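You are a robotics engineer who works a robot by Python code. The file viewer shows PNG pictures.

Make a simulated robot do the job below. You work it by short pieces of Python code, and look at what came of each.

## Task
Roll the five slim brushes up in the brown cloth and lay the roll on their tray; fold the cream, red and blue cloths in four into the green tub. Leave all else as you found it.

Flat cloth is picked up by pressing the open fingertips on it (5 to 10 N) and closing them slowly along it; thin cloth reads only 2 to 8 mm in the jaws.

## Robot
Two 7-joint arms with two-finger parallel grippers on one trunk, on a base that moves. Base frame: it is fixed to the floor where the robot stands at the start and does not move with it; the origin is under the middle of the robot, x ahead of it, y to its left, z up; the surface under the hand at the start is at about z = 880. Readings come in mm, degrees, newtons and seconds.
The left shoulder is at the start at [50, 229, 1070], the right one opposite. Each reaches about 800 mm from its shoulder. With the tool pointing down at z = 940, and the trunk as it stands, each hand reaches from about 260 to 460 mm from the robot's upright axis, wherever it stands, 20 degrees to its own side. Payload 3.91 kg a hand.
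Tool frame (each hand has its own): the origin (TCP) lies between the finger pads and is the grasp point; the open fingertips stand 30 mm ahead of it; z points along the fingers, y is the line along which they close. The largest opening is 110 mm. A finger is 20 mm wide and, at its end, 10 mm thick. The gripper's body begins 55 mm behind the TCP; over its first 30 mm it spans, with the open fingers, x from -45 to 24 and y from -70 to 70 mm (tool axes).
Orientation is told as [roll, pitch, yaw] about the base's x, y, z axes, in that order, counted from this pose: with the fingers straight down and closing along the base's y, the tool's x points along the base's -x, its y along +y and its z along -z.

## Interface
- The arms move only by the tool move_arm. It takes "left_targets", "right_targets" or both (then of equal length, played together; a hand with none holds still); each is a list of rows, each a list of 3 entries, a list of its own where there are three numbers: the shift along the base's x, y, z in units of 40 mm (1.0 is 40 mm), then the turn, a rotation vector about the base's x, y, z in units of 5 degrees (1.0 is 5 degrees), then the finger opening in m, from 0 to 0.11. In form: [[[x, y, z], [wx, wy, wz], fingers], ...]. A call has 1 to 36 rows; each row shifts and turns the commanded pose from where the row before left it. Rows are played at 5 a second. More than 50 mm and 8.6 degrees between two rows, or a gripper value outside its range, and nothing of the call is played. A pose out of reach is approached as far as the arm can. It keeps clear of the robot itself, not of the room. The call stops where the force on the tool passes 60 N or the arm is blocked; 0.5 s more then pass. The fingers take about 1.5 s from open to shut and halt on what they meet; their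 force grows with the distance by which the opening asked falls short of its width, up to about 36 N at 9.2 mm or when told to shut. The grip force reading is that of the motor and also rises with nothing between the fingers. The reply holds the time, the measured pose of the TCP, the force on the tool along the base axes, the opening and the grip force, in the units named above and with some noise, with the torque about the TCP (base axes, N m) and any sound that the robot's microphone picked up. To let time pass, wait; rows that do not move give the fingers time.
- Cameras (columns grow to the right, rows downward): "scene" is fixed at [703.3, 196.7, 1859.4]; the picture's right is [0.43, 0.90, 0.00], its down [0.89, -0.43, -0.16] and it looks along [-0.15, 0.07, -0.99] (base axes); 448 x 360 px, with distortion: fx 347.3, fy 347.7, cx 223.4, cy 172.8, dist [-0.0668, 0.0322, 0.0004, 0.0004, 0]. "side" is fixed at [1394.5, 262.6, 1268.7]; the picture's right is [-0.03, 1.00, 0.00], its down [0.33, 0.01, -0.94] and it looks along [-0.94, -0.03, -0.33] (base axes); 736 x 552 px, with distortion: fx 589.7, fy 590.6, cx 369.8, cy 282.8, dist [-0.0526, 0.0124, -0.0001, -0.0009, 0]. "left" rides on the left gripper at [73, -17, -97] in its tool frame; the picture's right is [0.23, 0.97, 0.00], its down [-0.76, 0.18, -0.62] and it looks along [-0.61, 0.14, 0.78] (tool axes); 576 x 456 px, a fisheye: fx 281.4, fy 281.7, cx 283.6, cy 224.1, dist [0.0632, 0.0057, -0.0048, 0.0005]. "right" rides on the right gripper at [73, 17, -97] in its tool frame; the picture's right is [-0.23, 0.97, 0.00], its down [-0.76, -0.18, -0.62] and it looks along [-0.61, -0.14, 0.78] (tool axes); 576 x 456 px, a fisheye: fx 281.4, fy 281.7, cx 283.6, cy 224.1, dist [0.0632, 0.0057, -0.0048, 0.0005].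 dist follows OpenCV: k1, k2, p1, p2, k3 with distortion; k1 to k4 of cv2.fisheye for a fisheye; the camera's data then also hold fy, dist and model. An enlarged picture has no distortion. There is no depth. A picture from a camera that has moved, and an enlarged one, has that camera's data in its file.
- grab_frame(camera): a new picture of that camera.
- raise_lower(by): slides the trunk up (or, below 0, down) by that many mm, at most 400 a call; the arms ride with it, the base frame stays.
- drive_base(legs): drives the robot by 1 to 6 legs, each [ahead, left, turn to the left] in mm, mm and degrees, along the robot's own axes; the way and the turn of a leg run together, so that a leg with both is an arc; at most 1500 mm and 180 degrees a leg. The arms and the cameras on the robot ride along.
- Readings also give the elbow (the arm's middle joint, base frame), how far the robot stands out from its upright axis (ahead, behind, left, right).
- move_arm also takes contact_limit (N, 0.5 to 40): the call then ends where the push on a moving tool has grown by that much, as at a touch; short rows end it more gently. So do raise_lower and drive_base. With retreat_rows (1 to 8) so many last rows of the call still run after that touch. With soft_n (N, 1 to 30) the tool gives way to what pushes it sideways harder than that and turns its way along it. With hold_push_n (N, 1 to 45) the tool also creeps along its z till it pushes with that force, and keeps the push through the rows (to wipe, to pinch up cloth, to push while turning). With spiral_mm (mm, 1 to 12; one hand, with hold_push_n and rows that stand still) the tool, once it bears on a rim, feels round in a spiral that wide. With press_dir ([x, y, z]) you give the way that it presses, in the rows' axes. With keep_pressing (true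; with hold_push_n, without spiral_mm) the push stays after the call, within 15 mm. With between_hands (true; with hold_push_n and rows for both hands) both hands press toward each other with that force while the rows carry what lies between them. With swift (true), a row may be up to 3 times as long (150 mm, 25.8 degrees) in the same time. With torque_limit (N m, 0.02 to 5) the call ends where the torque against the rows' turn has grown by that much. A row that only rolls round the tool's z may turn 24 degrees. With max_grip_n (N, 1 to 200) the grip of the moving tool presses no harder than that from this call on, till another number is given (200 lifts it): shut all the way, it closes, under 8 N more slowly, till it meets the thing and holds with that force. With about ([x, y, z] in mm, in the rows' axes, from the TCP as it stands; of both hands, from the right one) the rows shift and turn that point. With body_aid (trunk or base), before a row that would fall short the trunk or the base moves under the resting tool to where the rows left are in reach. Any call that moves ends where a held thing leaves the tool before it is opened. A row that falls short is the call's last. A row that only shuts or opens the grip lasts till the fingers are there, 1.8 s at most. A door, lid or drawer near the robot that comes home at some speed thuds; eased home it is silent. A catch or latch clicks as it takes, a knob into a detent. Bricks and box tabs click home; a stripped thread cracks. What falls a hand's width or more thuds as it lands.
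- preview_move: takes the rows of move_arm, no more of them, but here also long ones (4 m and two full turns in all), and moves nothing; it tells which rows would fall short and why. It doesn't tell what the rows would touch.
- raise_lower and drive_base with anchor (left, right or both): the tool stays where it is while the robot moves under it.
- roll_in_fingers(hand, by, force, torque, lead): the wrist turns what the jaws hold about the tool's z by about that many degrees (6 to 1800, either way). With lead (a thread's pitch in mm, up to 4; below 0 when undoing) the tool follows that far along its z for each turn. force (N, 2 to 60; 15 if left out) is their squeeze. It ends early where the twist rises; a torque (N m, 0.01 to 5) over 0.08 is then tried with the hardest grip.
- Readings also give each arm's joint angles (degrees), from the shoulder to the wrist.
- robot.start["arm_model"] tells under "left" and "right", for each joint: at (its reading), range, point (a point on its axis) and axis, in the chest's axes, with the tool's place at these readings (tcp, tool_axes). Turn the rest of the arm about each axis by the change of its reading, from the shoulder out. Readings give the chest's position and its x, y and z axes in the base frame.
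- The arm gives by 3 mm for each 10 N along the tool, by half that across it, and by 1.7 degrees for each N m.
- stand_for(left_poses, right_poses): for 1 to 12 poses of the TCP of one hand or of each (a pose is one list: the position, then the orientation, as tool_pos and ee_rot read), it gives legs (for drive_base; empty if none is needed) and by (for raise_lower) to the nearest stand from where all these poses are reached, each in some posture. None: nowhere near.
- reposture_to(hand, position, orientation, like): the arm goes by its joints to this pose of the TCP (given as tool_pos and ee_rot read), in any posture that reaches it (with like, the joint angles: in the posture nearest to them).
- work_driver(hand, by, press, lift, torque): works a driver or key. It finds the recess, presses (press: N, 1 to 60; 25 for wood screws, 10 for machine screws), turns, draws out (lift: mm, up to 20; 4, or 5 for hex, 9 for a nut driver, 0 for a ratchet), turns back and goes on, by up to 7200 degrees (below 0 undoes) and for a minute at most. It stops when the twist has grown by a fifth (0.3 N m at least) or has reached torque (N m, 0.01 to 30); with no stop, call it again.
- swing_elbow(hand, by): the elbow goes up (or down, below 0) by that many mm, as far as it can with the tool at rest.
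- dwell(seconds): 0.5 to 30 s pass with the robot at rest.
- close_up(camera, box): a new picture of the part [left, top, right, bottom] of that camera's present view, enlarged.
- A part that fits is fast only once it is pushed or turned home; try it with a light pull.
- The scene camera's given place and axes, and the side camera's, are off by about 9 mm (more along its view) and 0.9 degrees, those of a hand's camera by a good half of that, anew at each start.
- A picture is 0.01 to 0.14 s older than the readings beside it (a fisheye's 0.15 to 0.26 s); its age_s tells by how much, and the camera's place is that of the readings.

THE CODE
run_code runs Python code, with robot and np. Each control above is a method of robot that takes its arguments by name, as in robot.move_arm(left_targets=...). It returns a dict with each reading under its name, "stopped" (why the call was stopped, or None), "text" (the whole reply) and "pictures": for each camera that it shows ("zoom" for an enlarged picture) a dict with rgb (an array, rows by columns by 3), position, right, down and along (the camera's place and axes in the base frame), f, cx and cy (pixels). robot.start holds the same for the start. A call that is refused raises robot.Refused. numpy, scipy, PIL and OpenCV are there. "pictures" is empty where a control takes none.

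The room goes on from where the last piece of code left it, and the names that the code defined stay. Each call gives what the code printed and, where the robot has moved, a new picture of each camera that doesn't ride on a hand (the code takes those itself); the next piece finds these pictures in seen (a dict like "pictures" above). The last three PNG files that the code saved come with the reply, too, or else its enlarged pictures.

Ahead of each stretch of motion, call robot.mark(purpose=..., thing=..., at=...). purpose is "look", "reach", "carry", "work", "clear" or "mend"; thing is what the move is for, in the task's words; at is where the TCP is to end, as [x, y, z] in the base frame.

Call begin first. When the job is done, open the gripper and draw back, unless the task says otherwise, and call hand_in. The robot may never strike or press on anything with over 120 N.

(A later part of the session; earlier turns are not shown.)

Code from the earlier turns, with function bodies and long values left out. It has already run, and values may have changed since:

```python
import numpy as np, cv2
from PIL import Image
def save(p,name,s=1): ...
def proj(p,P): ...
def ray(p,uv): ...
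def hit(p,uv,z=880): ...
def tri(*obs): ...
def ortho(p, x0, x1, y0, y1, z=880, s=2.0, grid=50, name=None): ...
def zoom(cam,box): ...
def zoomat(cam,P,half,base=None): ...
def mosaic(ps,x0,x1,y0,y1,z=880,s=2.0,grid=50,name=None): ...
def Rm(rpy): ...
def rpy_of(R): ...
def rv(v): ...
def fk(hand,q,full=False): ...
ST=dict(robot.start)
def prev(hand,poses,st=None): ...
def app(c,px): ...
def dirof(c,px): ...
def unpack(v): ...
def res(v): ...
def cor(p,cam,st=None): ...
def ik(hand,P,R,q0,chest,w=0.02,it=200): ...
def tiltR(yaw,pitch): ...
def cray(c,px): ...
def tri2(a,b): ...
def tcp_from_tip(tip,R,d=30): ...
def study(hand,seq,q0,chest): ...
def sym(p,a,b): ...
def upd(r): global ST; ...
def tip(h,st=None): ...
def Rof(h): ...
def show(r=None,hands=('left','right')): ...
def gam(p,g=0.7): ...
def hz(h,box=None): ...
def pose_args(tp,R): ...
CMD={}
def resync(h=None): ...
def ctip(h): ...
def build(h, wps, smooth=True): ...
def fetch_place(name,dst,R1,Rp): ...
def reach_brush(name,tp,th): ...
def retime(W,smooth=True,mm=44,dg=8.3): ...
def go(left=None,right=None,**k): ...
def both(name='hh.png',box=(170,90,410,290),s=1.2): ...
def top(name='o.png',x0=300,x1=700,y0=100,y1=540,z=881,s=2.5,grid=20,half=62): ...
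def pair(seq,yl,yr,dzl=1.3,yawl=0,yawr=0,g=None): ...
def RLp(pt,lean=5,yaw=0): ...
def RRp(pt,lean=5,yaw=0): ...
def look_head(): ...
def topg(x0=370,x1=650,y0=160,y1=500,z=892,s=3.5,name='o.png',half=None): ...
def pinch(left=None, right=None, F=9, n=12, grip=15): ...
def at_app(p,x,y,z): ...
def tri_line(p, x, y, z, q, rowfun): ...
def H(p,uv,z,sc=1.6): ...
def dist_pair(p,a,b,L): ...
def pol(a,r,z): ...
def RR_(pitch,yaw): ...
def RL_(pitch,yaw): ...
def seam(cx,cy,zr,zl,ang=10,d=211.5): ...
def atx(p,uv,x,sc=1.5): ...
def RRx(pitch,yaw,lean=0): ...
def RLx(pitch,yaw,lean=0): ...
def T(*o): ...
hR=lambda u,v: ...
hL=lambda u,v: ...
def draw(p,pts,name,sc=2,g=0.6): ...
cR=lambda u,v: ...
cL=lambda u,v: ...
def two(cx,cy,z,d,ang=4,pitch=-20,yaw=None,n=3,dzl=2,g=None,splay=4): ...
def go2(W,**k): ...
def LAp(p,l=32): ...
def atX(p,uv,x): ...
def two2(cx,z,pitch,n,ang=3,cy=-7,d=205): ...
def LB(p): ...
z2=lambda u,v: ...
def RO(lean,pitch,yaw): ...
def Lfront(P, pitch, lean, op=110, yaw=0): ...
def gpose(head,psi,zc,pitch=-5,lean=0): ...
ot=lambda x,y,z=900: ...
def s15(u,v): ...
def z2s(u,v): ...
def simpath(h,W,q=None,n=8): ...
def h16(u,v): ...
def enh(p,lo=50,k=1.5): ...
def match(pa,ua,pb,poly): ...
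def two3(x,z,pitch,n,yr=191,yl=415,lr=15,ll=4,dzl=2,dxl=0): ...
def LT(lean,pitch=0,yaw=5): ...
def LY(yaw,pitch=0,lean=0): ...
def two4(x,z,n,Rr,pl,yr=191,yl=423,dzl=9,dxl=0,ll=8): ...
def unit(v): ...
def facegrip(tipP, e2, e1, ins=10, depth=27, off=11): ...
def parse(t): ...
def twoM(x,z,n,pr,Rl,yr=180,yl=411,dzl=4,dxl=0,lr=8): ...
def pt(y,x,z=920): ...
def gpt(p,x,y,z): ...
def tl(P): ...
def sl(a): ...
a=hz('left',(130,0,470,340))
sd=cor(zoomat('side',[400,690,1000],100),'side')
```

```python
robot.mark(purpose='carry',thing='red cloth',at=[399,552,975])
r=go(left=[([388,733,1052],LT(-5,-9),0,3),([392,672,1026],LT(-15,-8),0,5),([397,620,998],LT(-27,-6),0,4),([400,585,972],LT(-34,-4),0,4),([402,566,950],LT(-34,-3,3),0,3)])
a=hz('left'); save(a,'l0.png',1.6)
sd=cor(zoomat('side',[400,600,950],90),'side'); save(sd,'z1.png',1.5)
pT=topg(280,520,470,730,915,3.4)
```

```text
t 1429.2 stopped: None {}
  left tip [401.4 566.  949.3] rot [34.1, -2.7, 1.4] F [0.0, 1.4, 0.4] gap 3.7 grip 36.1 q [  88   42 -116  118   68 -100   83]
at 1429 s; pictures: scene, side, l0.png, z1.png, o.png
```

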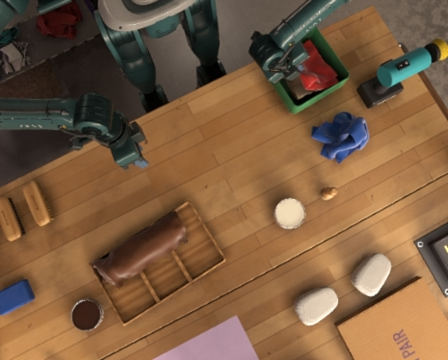

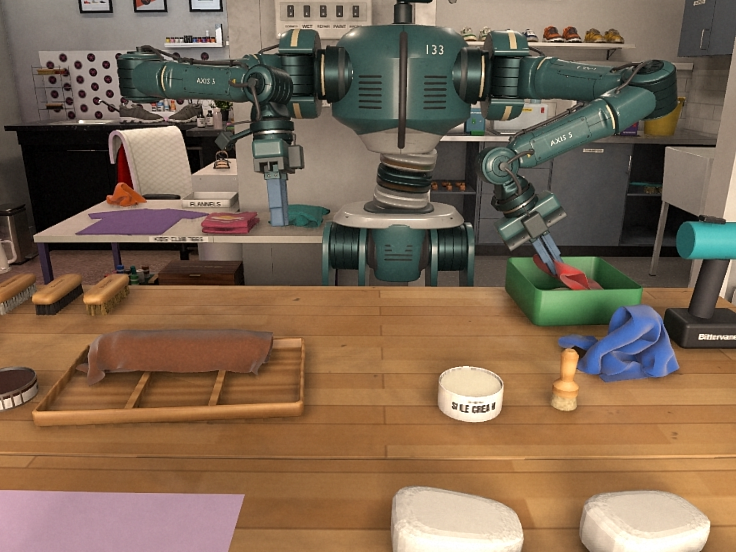

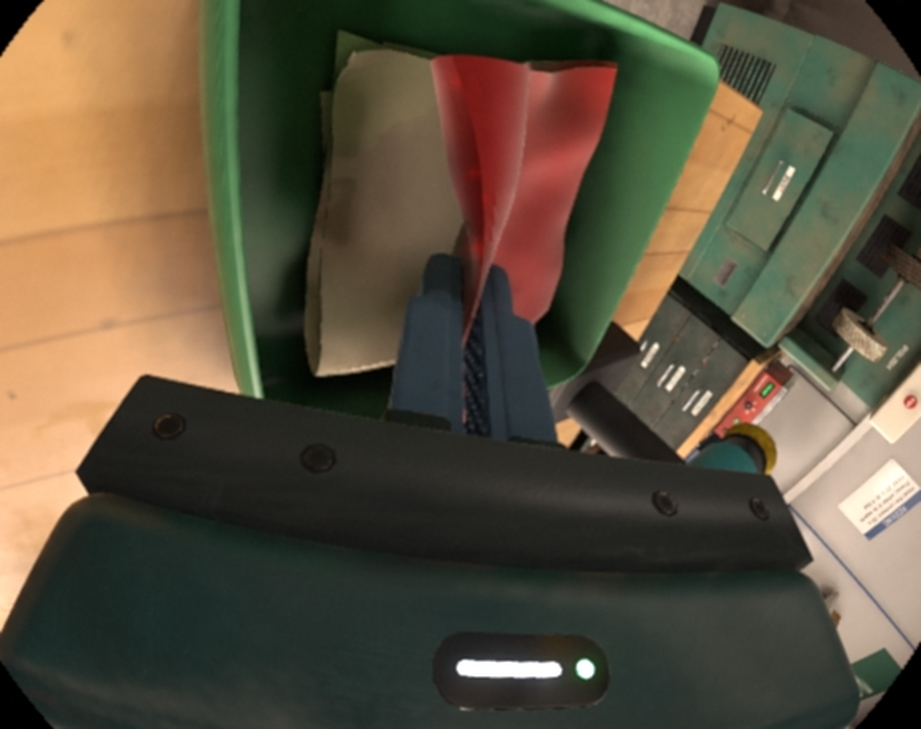

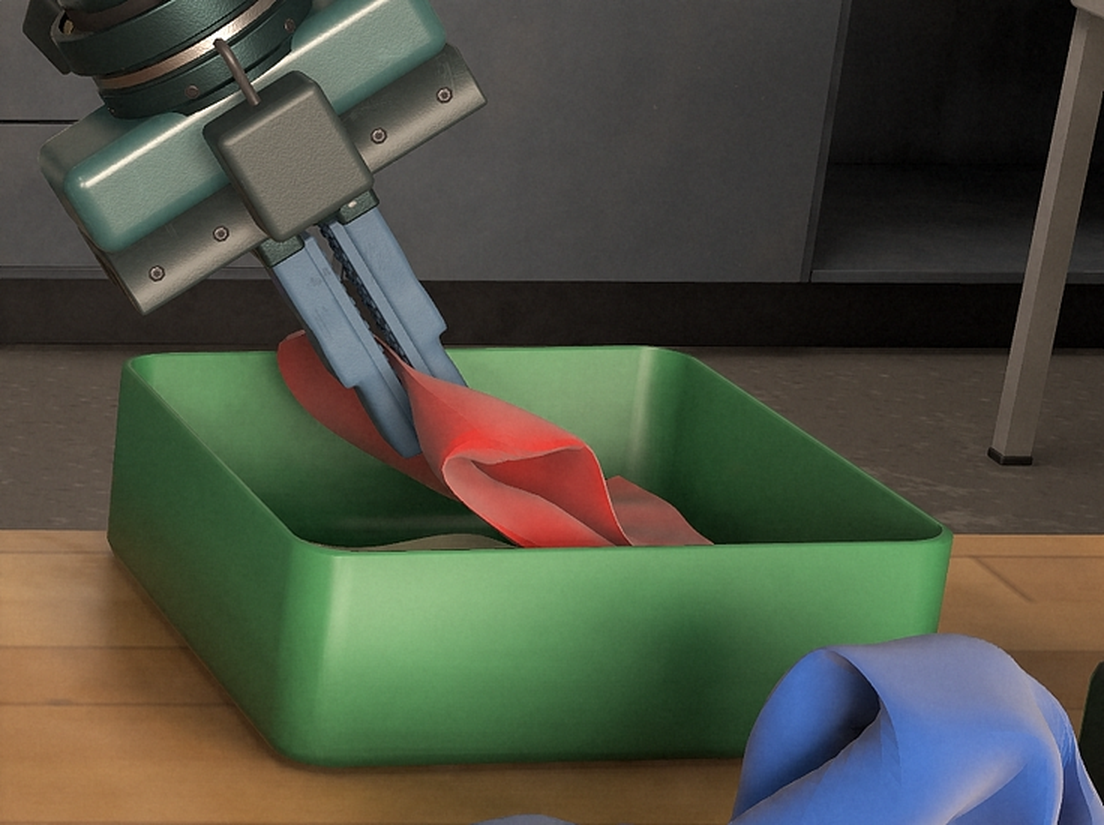

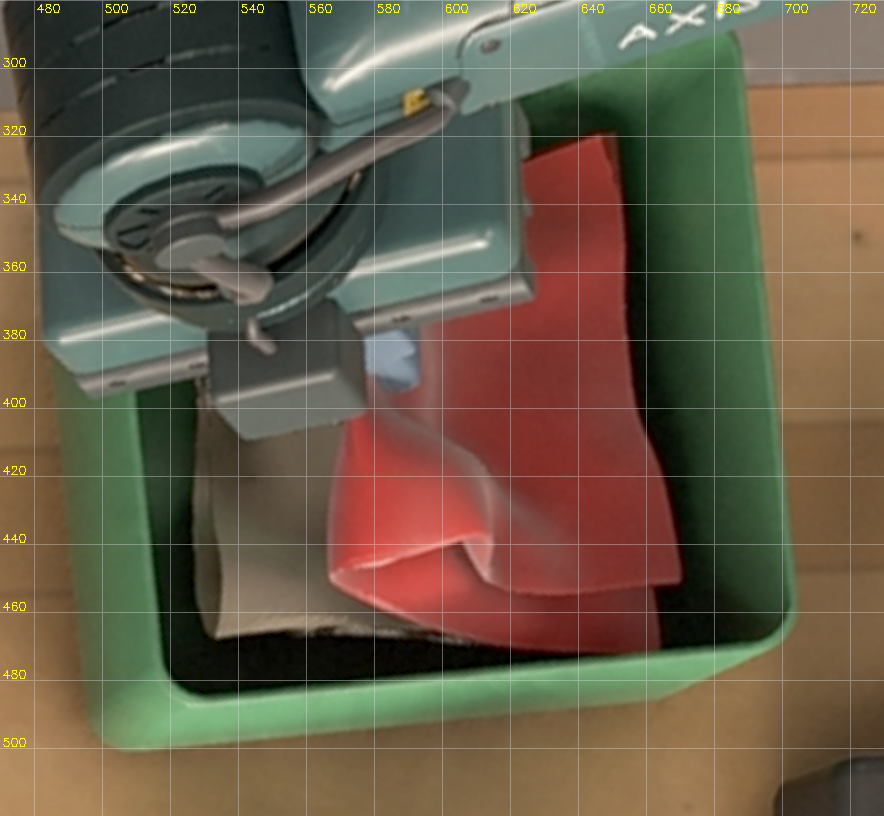

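```python
import inspect
print(tip('left'), tip('right'), CMD)
```

```text
[401.4 566.  949.3] [ 466.1   91.  1039.2] {'left': [array([401.3, 549.2, 974.8]), array([[-1. , -0. ,  0. ],
       [-0. ,  0.8,  0.6],
       [-0. ,  0.6, -0.8]]), 0.0], 'right': [array([ 459.8,   87.4, 1068.2]), array([[ 0. , -1. ,  0.2],
       [-1. ,  0. ,  0.1],
       [-0.1, -0.2, -1. ]]), 30.0]}
at 1429 s; pictures: none, as the robot has not moved
```

```python
pS=topg(280,520,470,730,905,3.4)
sd=cor(zoomat('side',[400,590,940],70),'side'); save(sd,'z1.png',1.5)
a=hz('left'); save(a,'l0.png',1.6)
```

```text
at 1429 s; pictures: o.png, z1.png, l0.png
```

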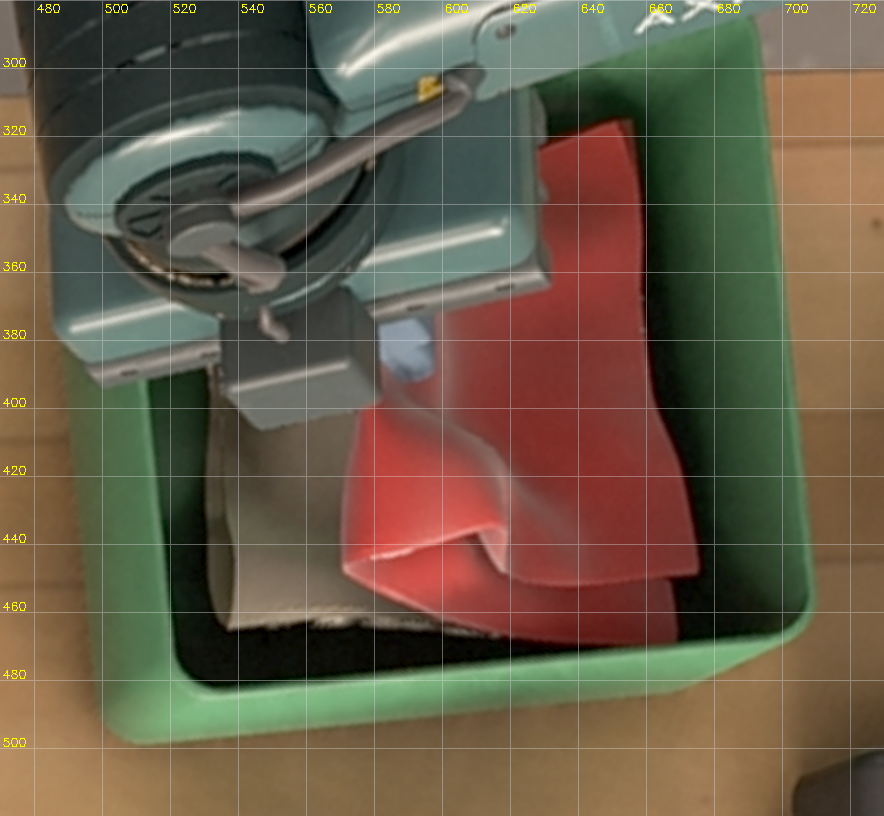

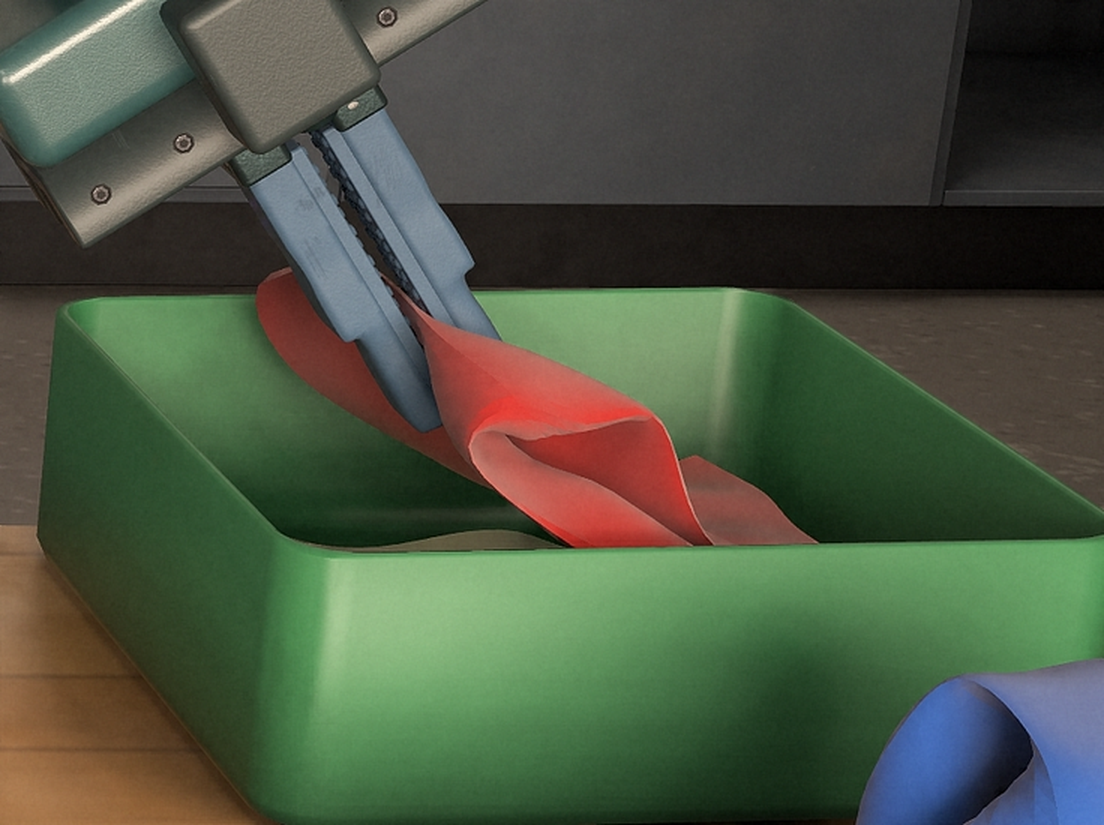

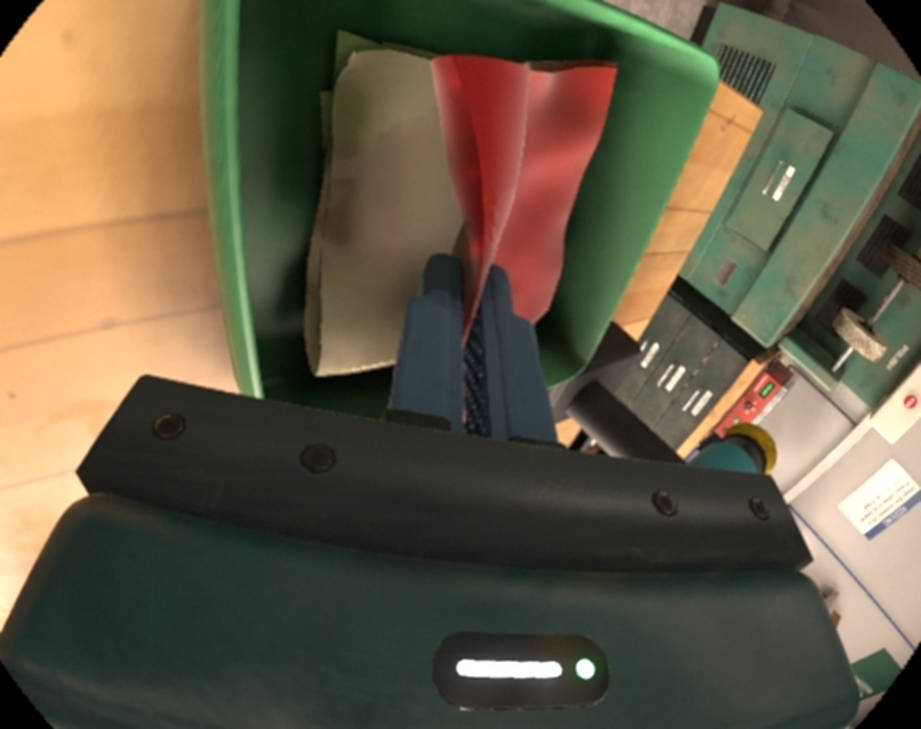

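```python
robot.mark(purpose='carry',thing='red cloth',at=[404,526,946])
r=go(left=[([403,552,938],LT(-33,-2,0),0,2),([404,538,921],LT(-29,0,-3),0,3)],contact_limit=6)
print(r['stopped'] if isinstance(r,dict) else r, tip('left'), ST['left_tool_force'] if 'left_tool_force' in ST else [k for k in ST])
pS=topg(280,520,470,730,905,3.4)
sd=cor(zoomat('side',[400,590,940],70),'side'); save(sd,'z1.png',1.5)
a=hz('left'); save(a,'l0.png',1.6)
```

```text
t 1431.2 stopped: None {}
  left tip [404.3 537.6 920.6] rot [28.9, -0.1, -3.0] F [-0.1, 1.5, 0.4] gap 3.7 grip 35.5 q [  84   39 -115  115   67  -95   79]
None [404.3 537.6 920.6] ['stopped', 'text', 'time_s', 'left_tool_pos', 'left_ee_rot', 'left_contact_force', 'left_moment', 'left_finger_gap', 'left_grasp_force', 'left_joint angles', 'left_elbow', 'right_tool_pos', 'right_ee_rot', 'right_contact_force', 'right_moment', 'right_finger_gap', 'right_grasp_force', 'right_joint angles', 'right_elbow', 'trunk travel left (down, up)', 'robot x, y, heading', 'stands out', 'chest position', 'chest axes', 'pictures', 'arm_model', 'stops so far', 'stopped in leg 1', 'taken', '1.37 times; it has an f, cx and cy of its own', "right joints allow a turn about the tool's z of", '2.37 times; it has an f, cx and cy of its own', 'left_mean force', 'right_mean force', 'stopped in row 3 (right hand)', '1.68 times; it has an f, cx and cy of its own', 'stopped in row 2 (right hand)', '1.43 times; it has an f, cx and cy of its own', "left joints allow a turn about the tool's z of", '2.13 times; it has an f, cx and cy of its own', '1.47 times; it has an f, cx and cy of its own', '1.07 times; it has an f, cx and cy of its own', '3.06 times; it has an f, cx and cy of its own', '1.69 times; it has an f, cx and cy of its own', '2.65 times; it has an f,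 cx and cy of its own', '1.66 times; it has an f, cx and cy of its own', '1.88 times; it has an f, cx and cy of its own', '2.39 times; it has an f, cx and cy of its own', 'stopped in row 2 (left hand)', '2.14 times; it has an f, cx and cy of its own', '4.21 times; it has an f, cx and cy of its own', '4.23 times; it has an f, cx and cy of its own', '1.59 times; it has an f, cx and cy of its own', 'stopped in row 3 (left hand)', '3.43 times; it has an f, cx and cy of its own', '2.87 times; it has an f, cx and cy of its own', '1.75 times; it has an f, cx and cy of its own', '1.32 times; it has an f, cx and cy of its own', '1.14 times; it has an f, cx and cy of its own', '4.60 times; it has an f, cx and cy of its own', '3.29 times; it has an f, cx and cy of its own', '2.54 times; it has an f, cx and cy of its own', '1.80 times; it has an f, cx and cy of its own', '3.59 times; it has an f, cx and cy of its own', '2.98 times; it has an f, cx and cy of its own', '1.63 times; it has an f, cx and cy of its own', '1.20 times; it has an f, cx and cy of its own', '1.27 times; it has an f, cx and cy of its own', '1.35 times; it has an f, cx and cy of its own', '3.26 times; it has an f, cx and cy of its own', '2.11 times; it has an f, cx and cy of its own', '2.42 times; it has an f, cx and cy of its own', 'stopped in row 5 (right hand)', 'stopped in row 4 (right hand)', '3.27 times; it has an f, cx and cy of its own', '1.99 times; it has an f, cx and cy of its own', '3.36 times; it has an f, cx and cy of its own', 'stopped in row 5 (left hand)', '2.17 times; it has an f, cx and cy of its own', '2.19 times; it has an f, cx and cy of its own', '2.08 times; it has an f, cx and cy of its own', '5.02 times; it has an f, cx and cy of its own', '4.94 times; it has an f, cx and cy of its own',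 '3.11 times; it has an f, cx and cy of its own', '3.08 times; it has an f, cx and cy of its own', '1.70 times; it has an f, cx and cy of its own', '2.35 times; it has an f, cx and cy of its own', '5.05 times; it has an f, cx and cy of its own', '2.41 times; it has an f, cx and cy of its own', '1.12 times; it has an f, cx and cy of its own', '0.98 times; it has an f, cx and cy of its own', '2.00 times; it has an f, cx and cy of its own', '0.79 times; it has an f, cx and cy of its own', '1.38 times; it has an f, cx and cy of its own', '1.73 times; it has an f, cx and cy of its own', '1.79 times; it has an f, cx and cy of its own', '2.16 times; it has an f, cx and cy of its own', '1.45 times; it has an f, cx and cy of its own', 'stopped in row 4 (left hand)', '0.81 times; it has an f, cx and cy of its own', '1.16 times; it has an f, cx and cy of its own', '2.55 times; it has an f, cx and cy of its own', '1.58 times; it has an f, cx and cy of its own', '1.34 times; it has an f, cx and cy of its own', '2.60 times; it has an f, cx and cy of its own', '1.72 times; it has an f, cx and cy of its own', '1.22 times; it has an f, cx and cy of its own', '0.91 times; it has an f, cx and cy of its own', '0.99 times; it has an f, cx and cy of its own', '1.30 times; it has an f, cx and cy of its own', '1.46 times; it has an f, cx and cy of its own', '1.33 times; it has an f, cx and cy of its own', '1.90 times; it has an f, cx and cy of its own', '1.10 times; it has an f, cx and cy of its own', '1.54 times; it has an f, cx and cy of its own', '2.03 times; it has an f, cx and cy of its own', '2.80 times; it has an f, cx and cy of its own', '2.96 times; it has an f, cx and cy of its own', '2.61 times; it has an f, cx and cy of its own', '1.06 times; it has an f, cx and cy of its own', '2.85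 times; it has an f, cx and cy of its own', '2.72 times; it has an f, cx and cy of its own', '3.85 times; it has an f, cx and cy of its own', '5.38 times; it has an f, cx and cy of its own', '1.62 times; it has an f, cx and cy of its own', '2.04 times; it has an f, cx and cy of its own', '5.62 times; it has an f, cx and cy of its own', '4.24 times; it has an f, cx and cy of its own', '3.90 times; it has an f, cx and cy of its own', '4.31 times; it has an f, cx and cy of its own', '2.48 times; it has an f, cx and cy of its own', '3.33 times; it has an f, cx and cy of its own', '1.76 times; it has an f, cx and cy of its own', '2.62 times; it has an f, cx and cy of its own', '2.32 times; it has an f, cx and cy of its own', '6.68 times; it has an f, cx and cy of its own', '2.06 times; it has an f, cx and cy of its own', '1.56 times; it has an f, cx and cy of its own', '4.25 times; it has an f, cx and cy of its own', '1.64 times; it has an f, cx and cy of its own']
at 1431 s; pictures: scene, side, o.png, z1.png, l0.png
```

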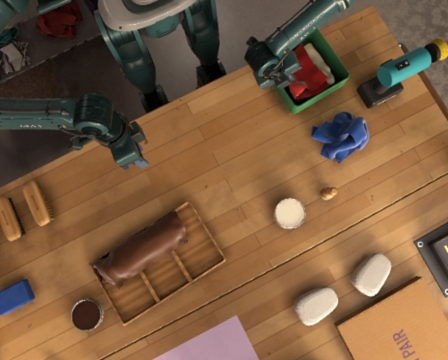

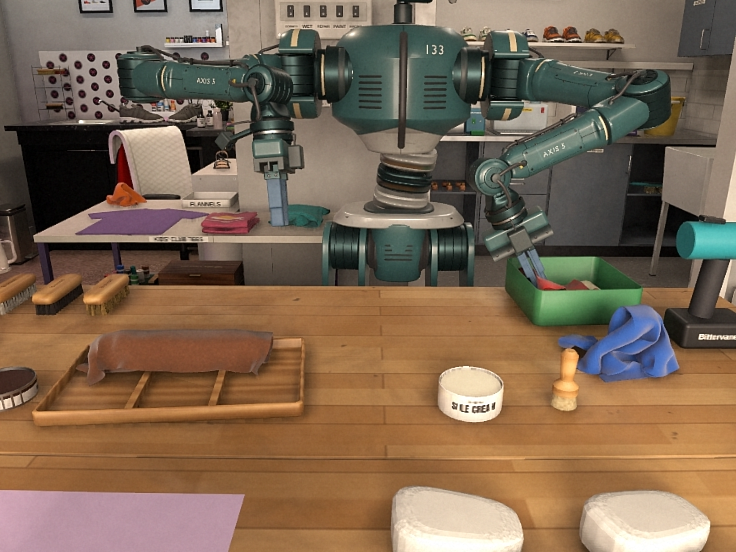

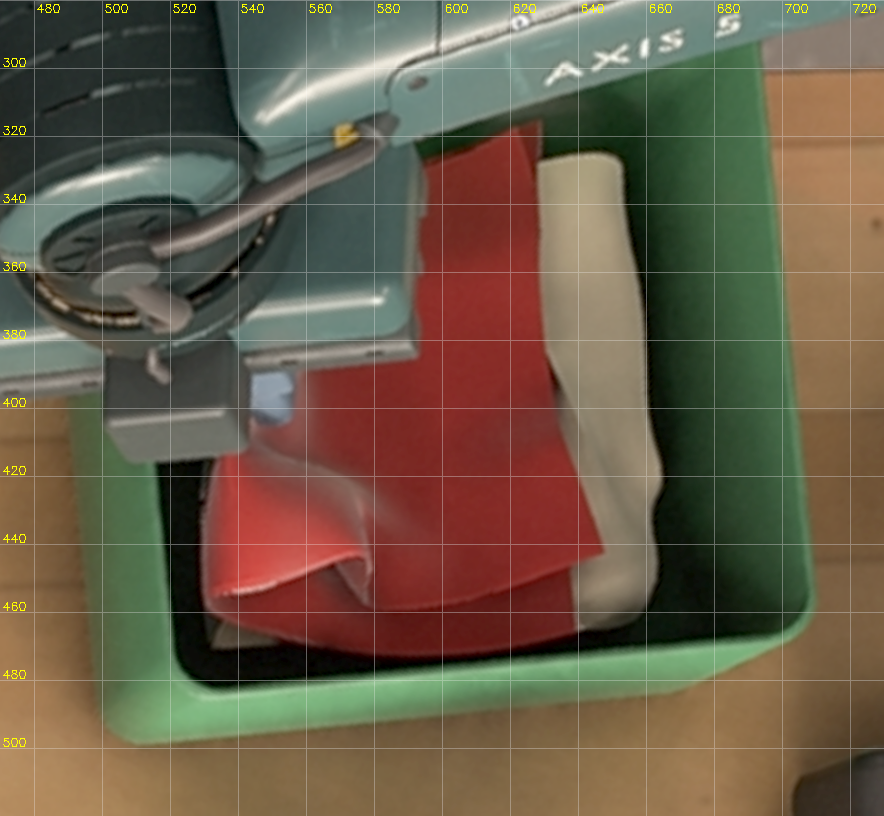

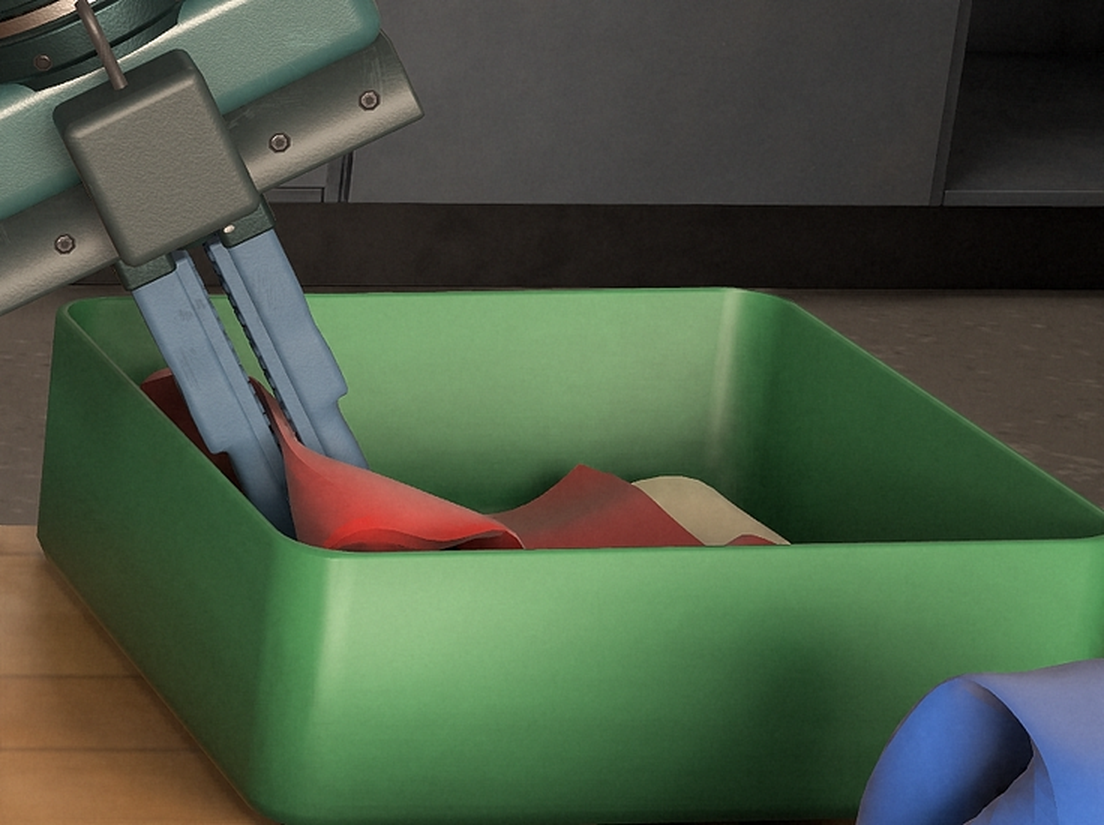

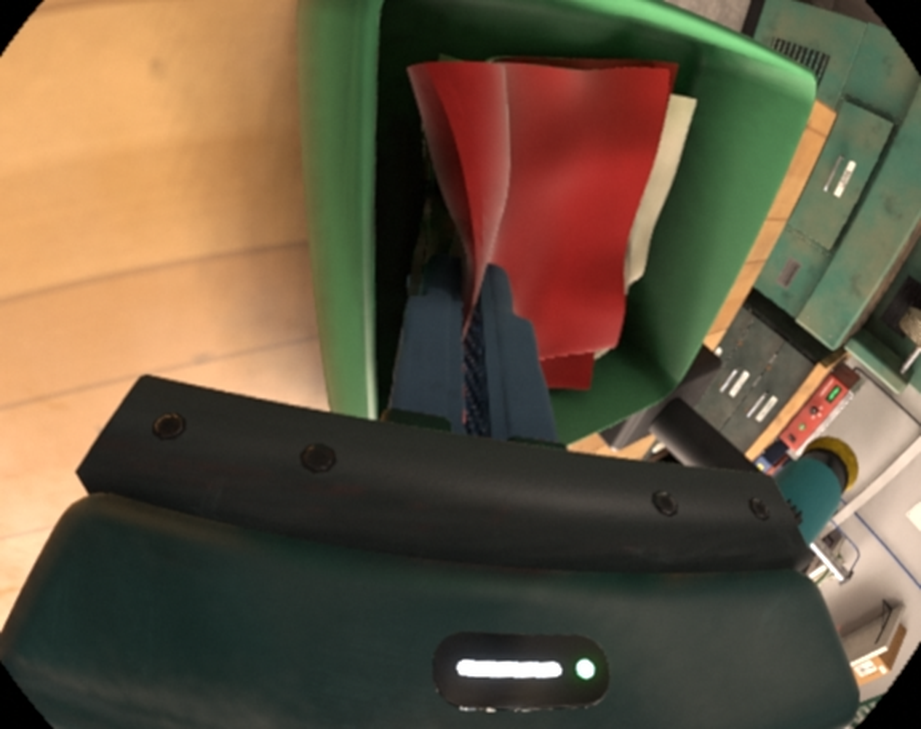

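```python
robot.mark(purpose='clear',thing='red cloth',at=[430,525,1030])
go(left=[(None,None,14,3)],smooth=False)
go(left=[([406,528,940],LT(-27,0,-2),16,3),([410,518,962],LT(-22,0,0),16,2),([430,530,1010],LT(-12,0,0),20,3)])
pS=topg(280,520,470,730,905,3.4)
sd=cor(zoomat('side',[400,590,940],70),'side'); save(sd,'z1.png',1.5)
a=hz('left'); save(a,'l0.png',1.6)
```

```text
t 1432.0 stopped: None {}
  left tip [403.4 538.4 920.8] rot [29.3, -0.3, -2.9] F [0.0, 1.4, 0.7] gap 14.5 grip 0.0 q [  84   39 -115  115   66  -95   80]
t 1434.4 stopped: None {}
  left tip [ 430.1  530.3 1009.9] rot [12.0, 0.0, 0.1] F [-0.3, 1.5, 0.4] gap 20.6 grip 0.1 q [  94   52 -103  118   82  -91   67]
at 1434 s; pictures: scene, side, o.png, z1.png, l0.png
```

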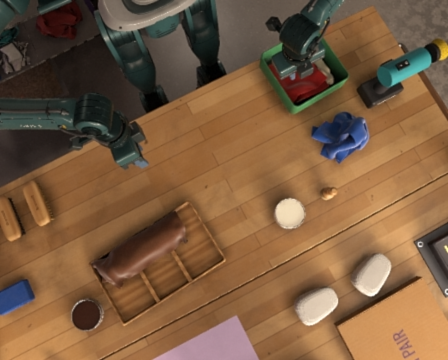

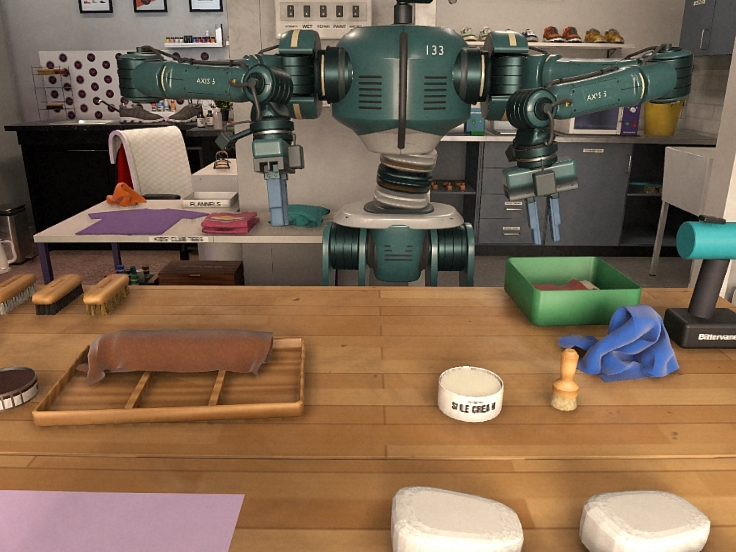

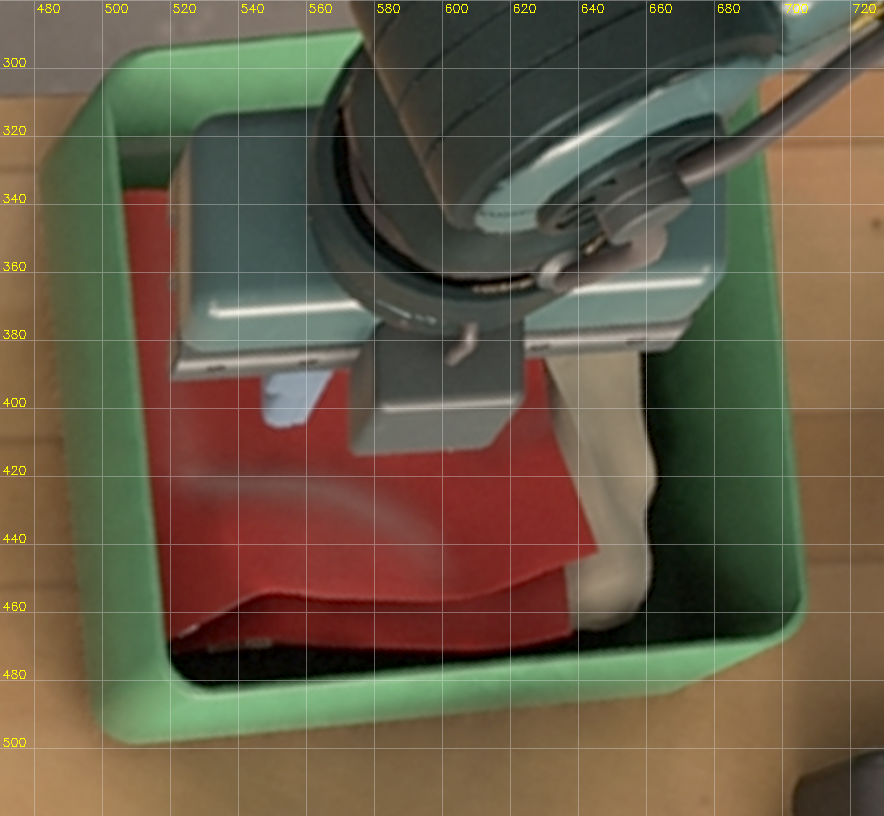

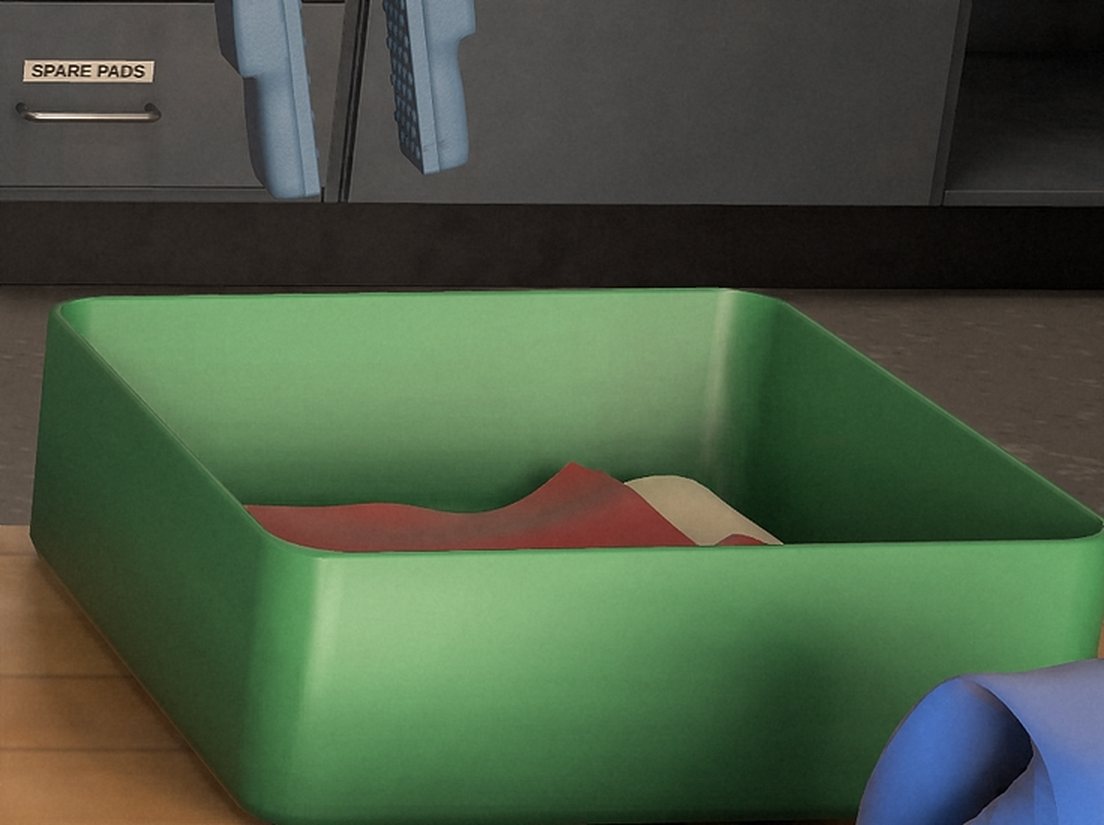

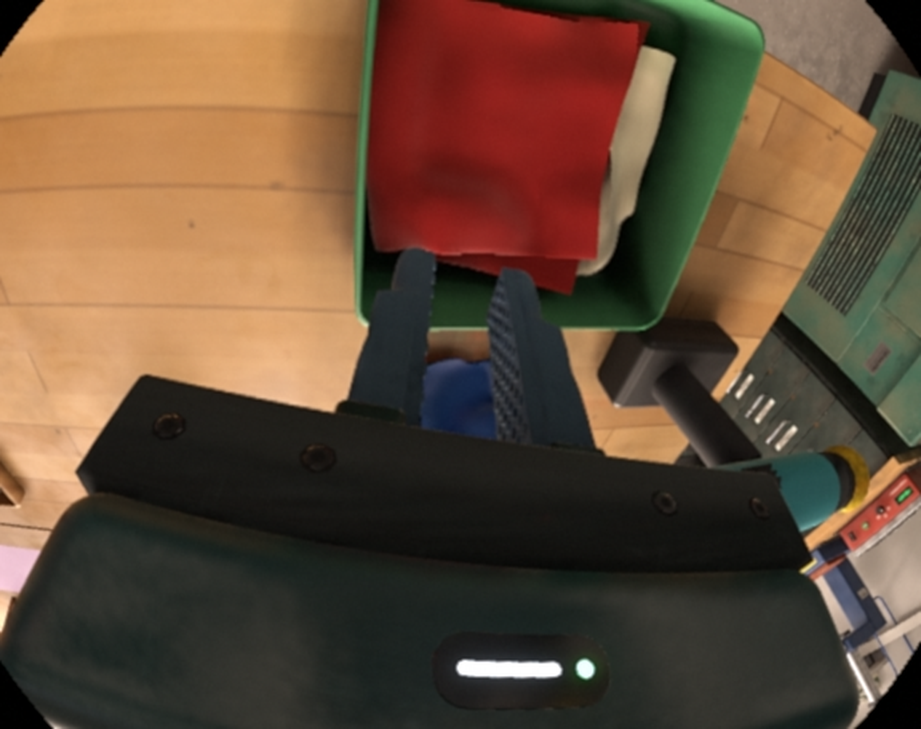

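```python
pS=cor(zoomat('scene',[612,600,900],40),'scene'); save(pS,'o.png',2)
sd=cor(zoomat('side',[612,600,915],75),'side'); save(sd,'z1.png',1.5)
a=hz('left',(210,0,450,190)); save(a,'l0.png',1.6)
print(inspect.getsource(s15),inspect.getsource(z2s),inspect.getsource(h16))
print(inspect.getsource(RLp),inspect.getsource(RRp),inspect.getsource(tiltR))
```

```text
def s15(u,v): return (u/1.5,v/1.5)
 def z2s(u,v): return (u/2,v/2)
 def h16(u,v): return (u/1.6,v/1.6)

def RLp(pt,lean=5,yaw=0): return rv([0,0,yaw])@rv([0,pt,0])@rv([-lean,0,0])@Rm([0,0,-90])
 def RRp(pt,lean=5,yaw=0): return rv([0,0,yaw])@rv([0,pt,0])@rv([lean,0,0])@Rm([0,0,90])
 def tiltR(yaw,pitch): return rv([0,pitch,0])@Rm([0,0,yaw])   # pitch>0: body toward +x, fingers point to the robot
at 1434 s; pictures: o.png, z1.png, l0.png
```

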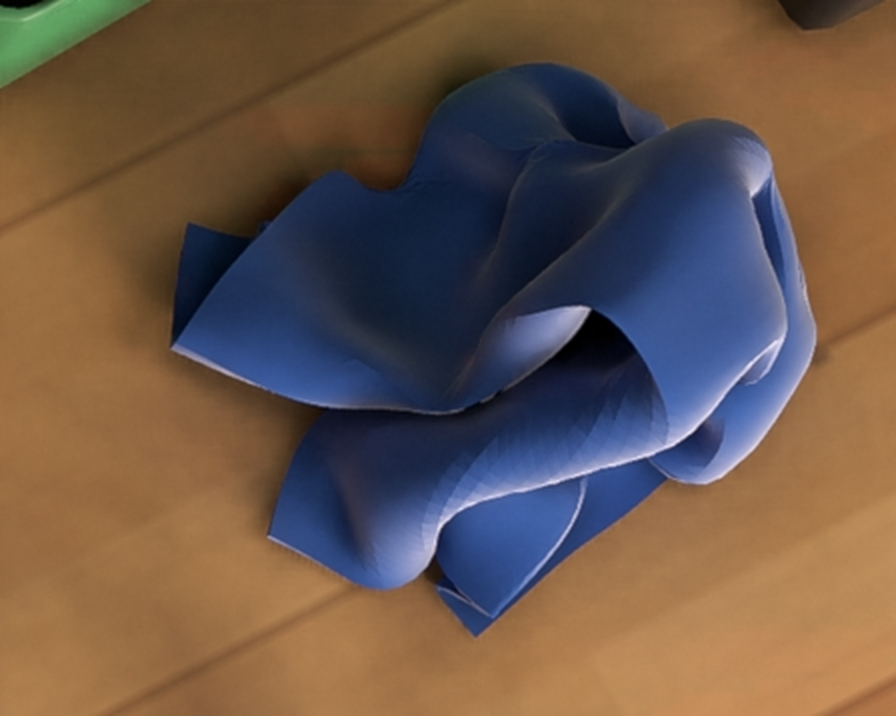

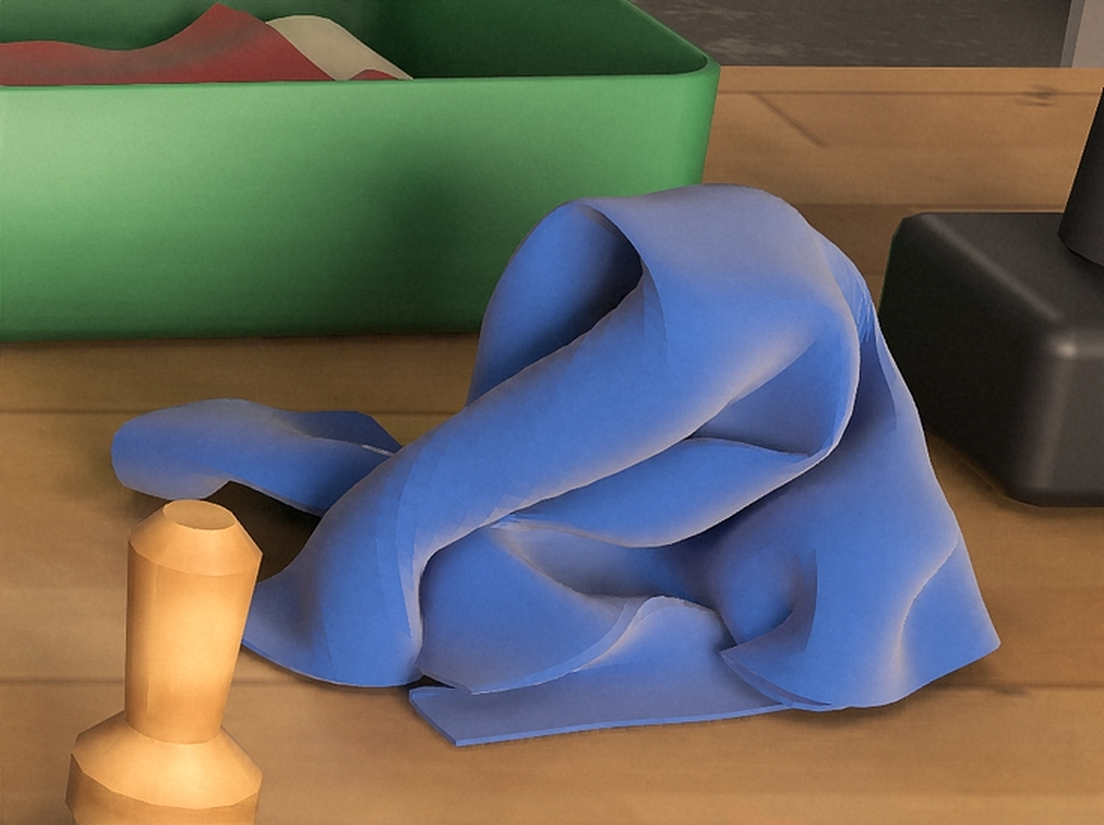

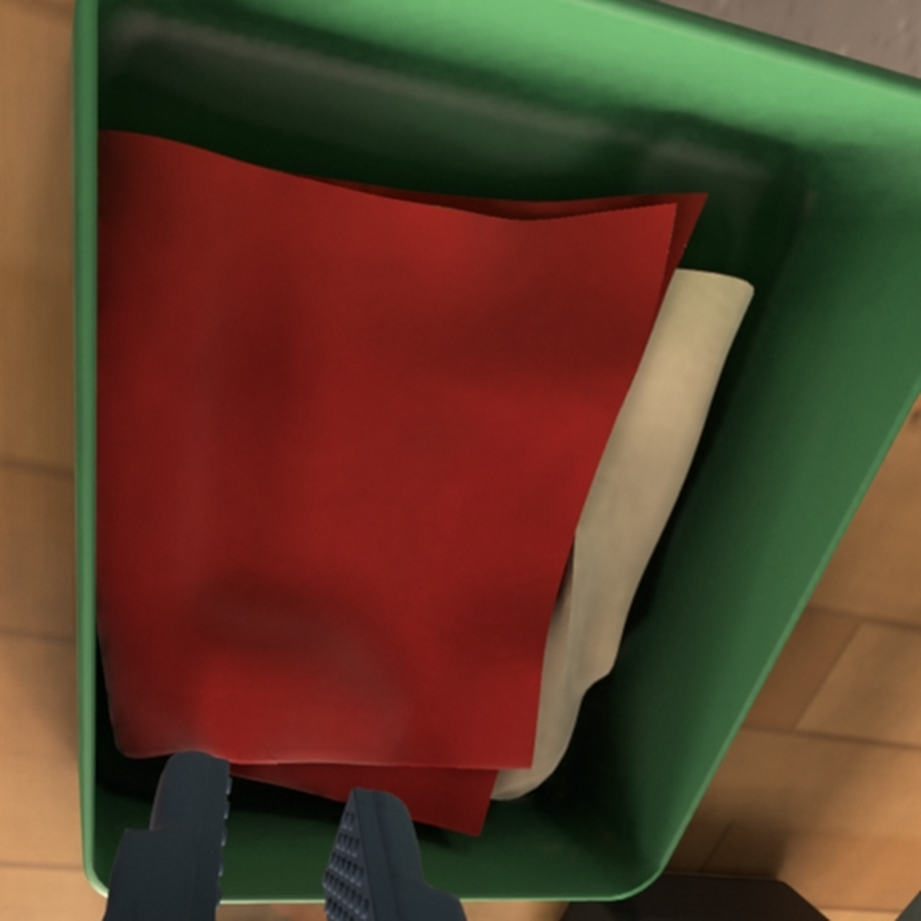

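```python
pS=cor(zoomat('scene',[572,545,895],18),'scene'); Image.fromarray(gam(pS,0.6)).resize((896,720),Image.LANCZOS).save('o.png')
sd=cor(zoomat('side',[572,545,895],32),'side'); Image.fromarray(gam(sd,0.8)).resize((1104,828),Image.LANCZOS).save('z1.png')
print(pS['rgb'].shape, sd['rgb'].shape)
```

```text
(358, 448, 3) (550, 736, 3)
at 1434 s; pictures: o.png, z1.png
```

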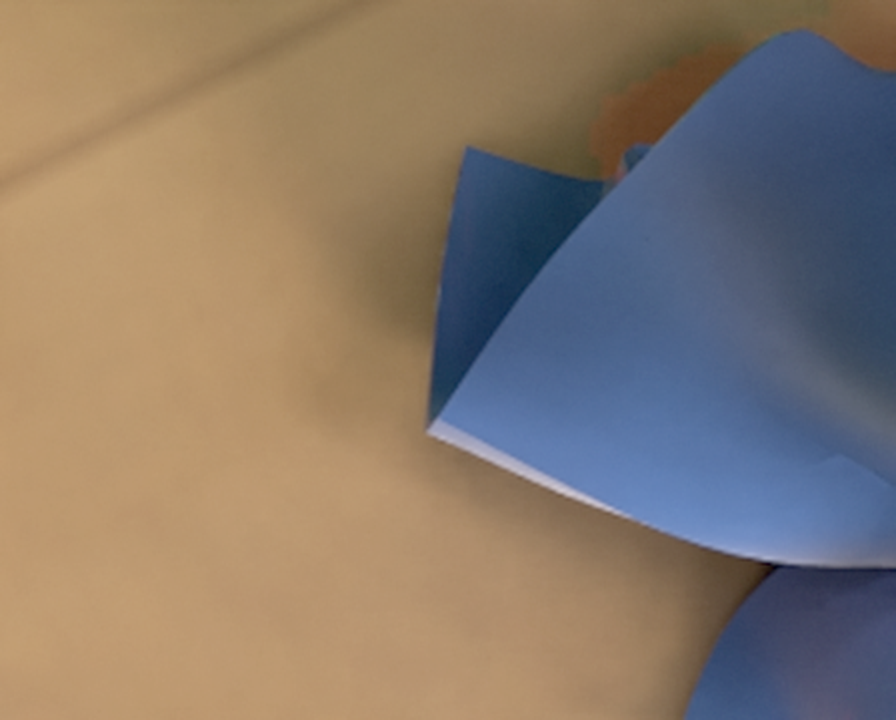

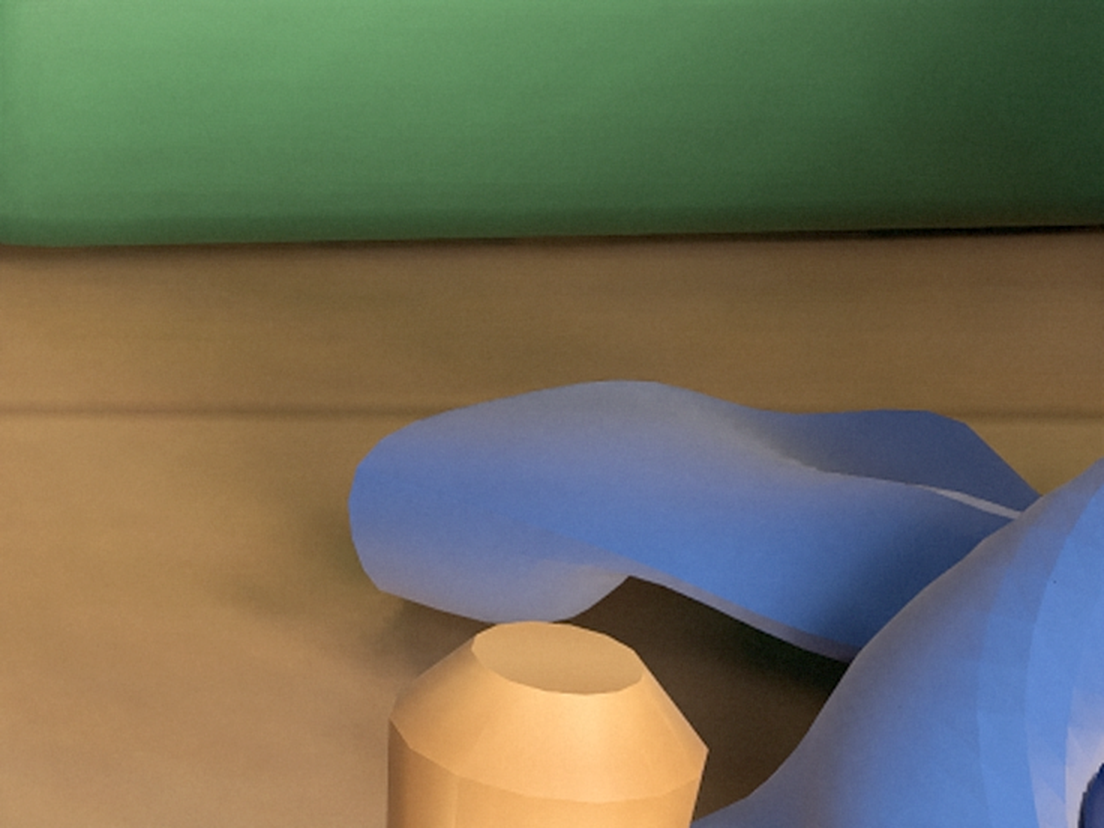

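```python
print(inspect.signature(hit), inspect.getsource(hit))
for nm,uv,z in (('A',(468,148),881),('B',(430,432),895),('ridge end',(800,35),895),('edge low',(780,565),885)):
    print(nm,np.round(hit(pS,z2s(*uv),z),1))
print(match(pS,z2s(430,432),sd,[s15(350,500),s15(380,590),s15(480,618),s15(560,620)]))
print(match(sd,s15(630,578),pS,[z2s(430,432),z2s(620,518),z2s(780,565)]))
print(match(sd,s15(620,380),pS,[z2s(450,420),z2s(620,200),z2s(800,45)]))
simpath('left',[([500,535,1005],RR_(-5,-28)),([565,537,965],RR_(-5,-55)),([570,535,884],RR_(-5,-55))])
```

```text
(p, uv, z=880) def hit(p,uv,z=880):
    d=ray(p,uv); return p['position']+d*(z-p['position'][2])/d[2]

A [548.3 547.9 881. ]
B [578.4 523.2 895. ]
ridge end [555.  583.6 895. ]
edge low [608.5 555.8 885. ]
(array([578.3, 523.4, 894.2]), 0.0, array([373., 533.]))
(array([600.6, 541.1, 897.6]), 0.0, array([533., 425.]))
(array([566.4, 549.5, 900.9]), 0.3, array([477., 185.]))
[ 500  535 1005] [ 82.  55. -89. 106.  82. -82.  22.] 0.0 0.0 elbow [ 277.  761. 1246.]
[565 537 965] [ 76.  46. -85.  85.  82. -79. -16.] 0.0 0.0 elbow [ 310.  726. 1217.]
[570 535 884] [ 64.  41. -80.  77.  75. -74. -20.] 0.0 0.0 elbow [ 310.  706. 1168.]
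at 1434 s; pictures: none, as the robot has not moved
```

```python
robot.mark(purpose='reach',thing='blue cloth',at=[575,538,914])
go(left=[([500,535,1005],RR_(-5,-32),45,4),([570,537,955],RR_(-5,-66),56,5)])
a=hz('left',(130,20,440,270)); save(a,'l0.png',1.6)
sd=cor(zoomat('side',[585,560,920],60),'side'); save(sd,'z1.png',1.5)
```

```text
t 1437.0 stopped: None {}
  left tip [570.1 536.9 954.7] rot [0.0, -4.8, -66.0] F [-1.1, 2.0, 0.5] gap 56.4 grip 0.0 q [  86   44 -101   82   91  -71  -28]
at 1437 s; pictures: scene, side, l0.png, z1.png
```

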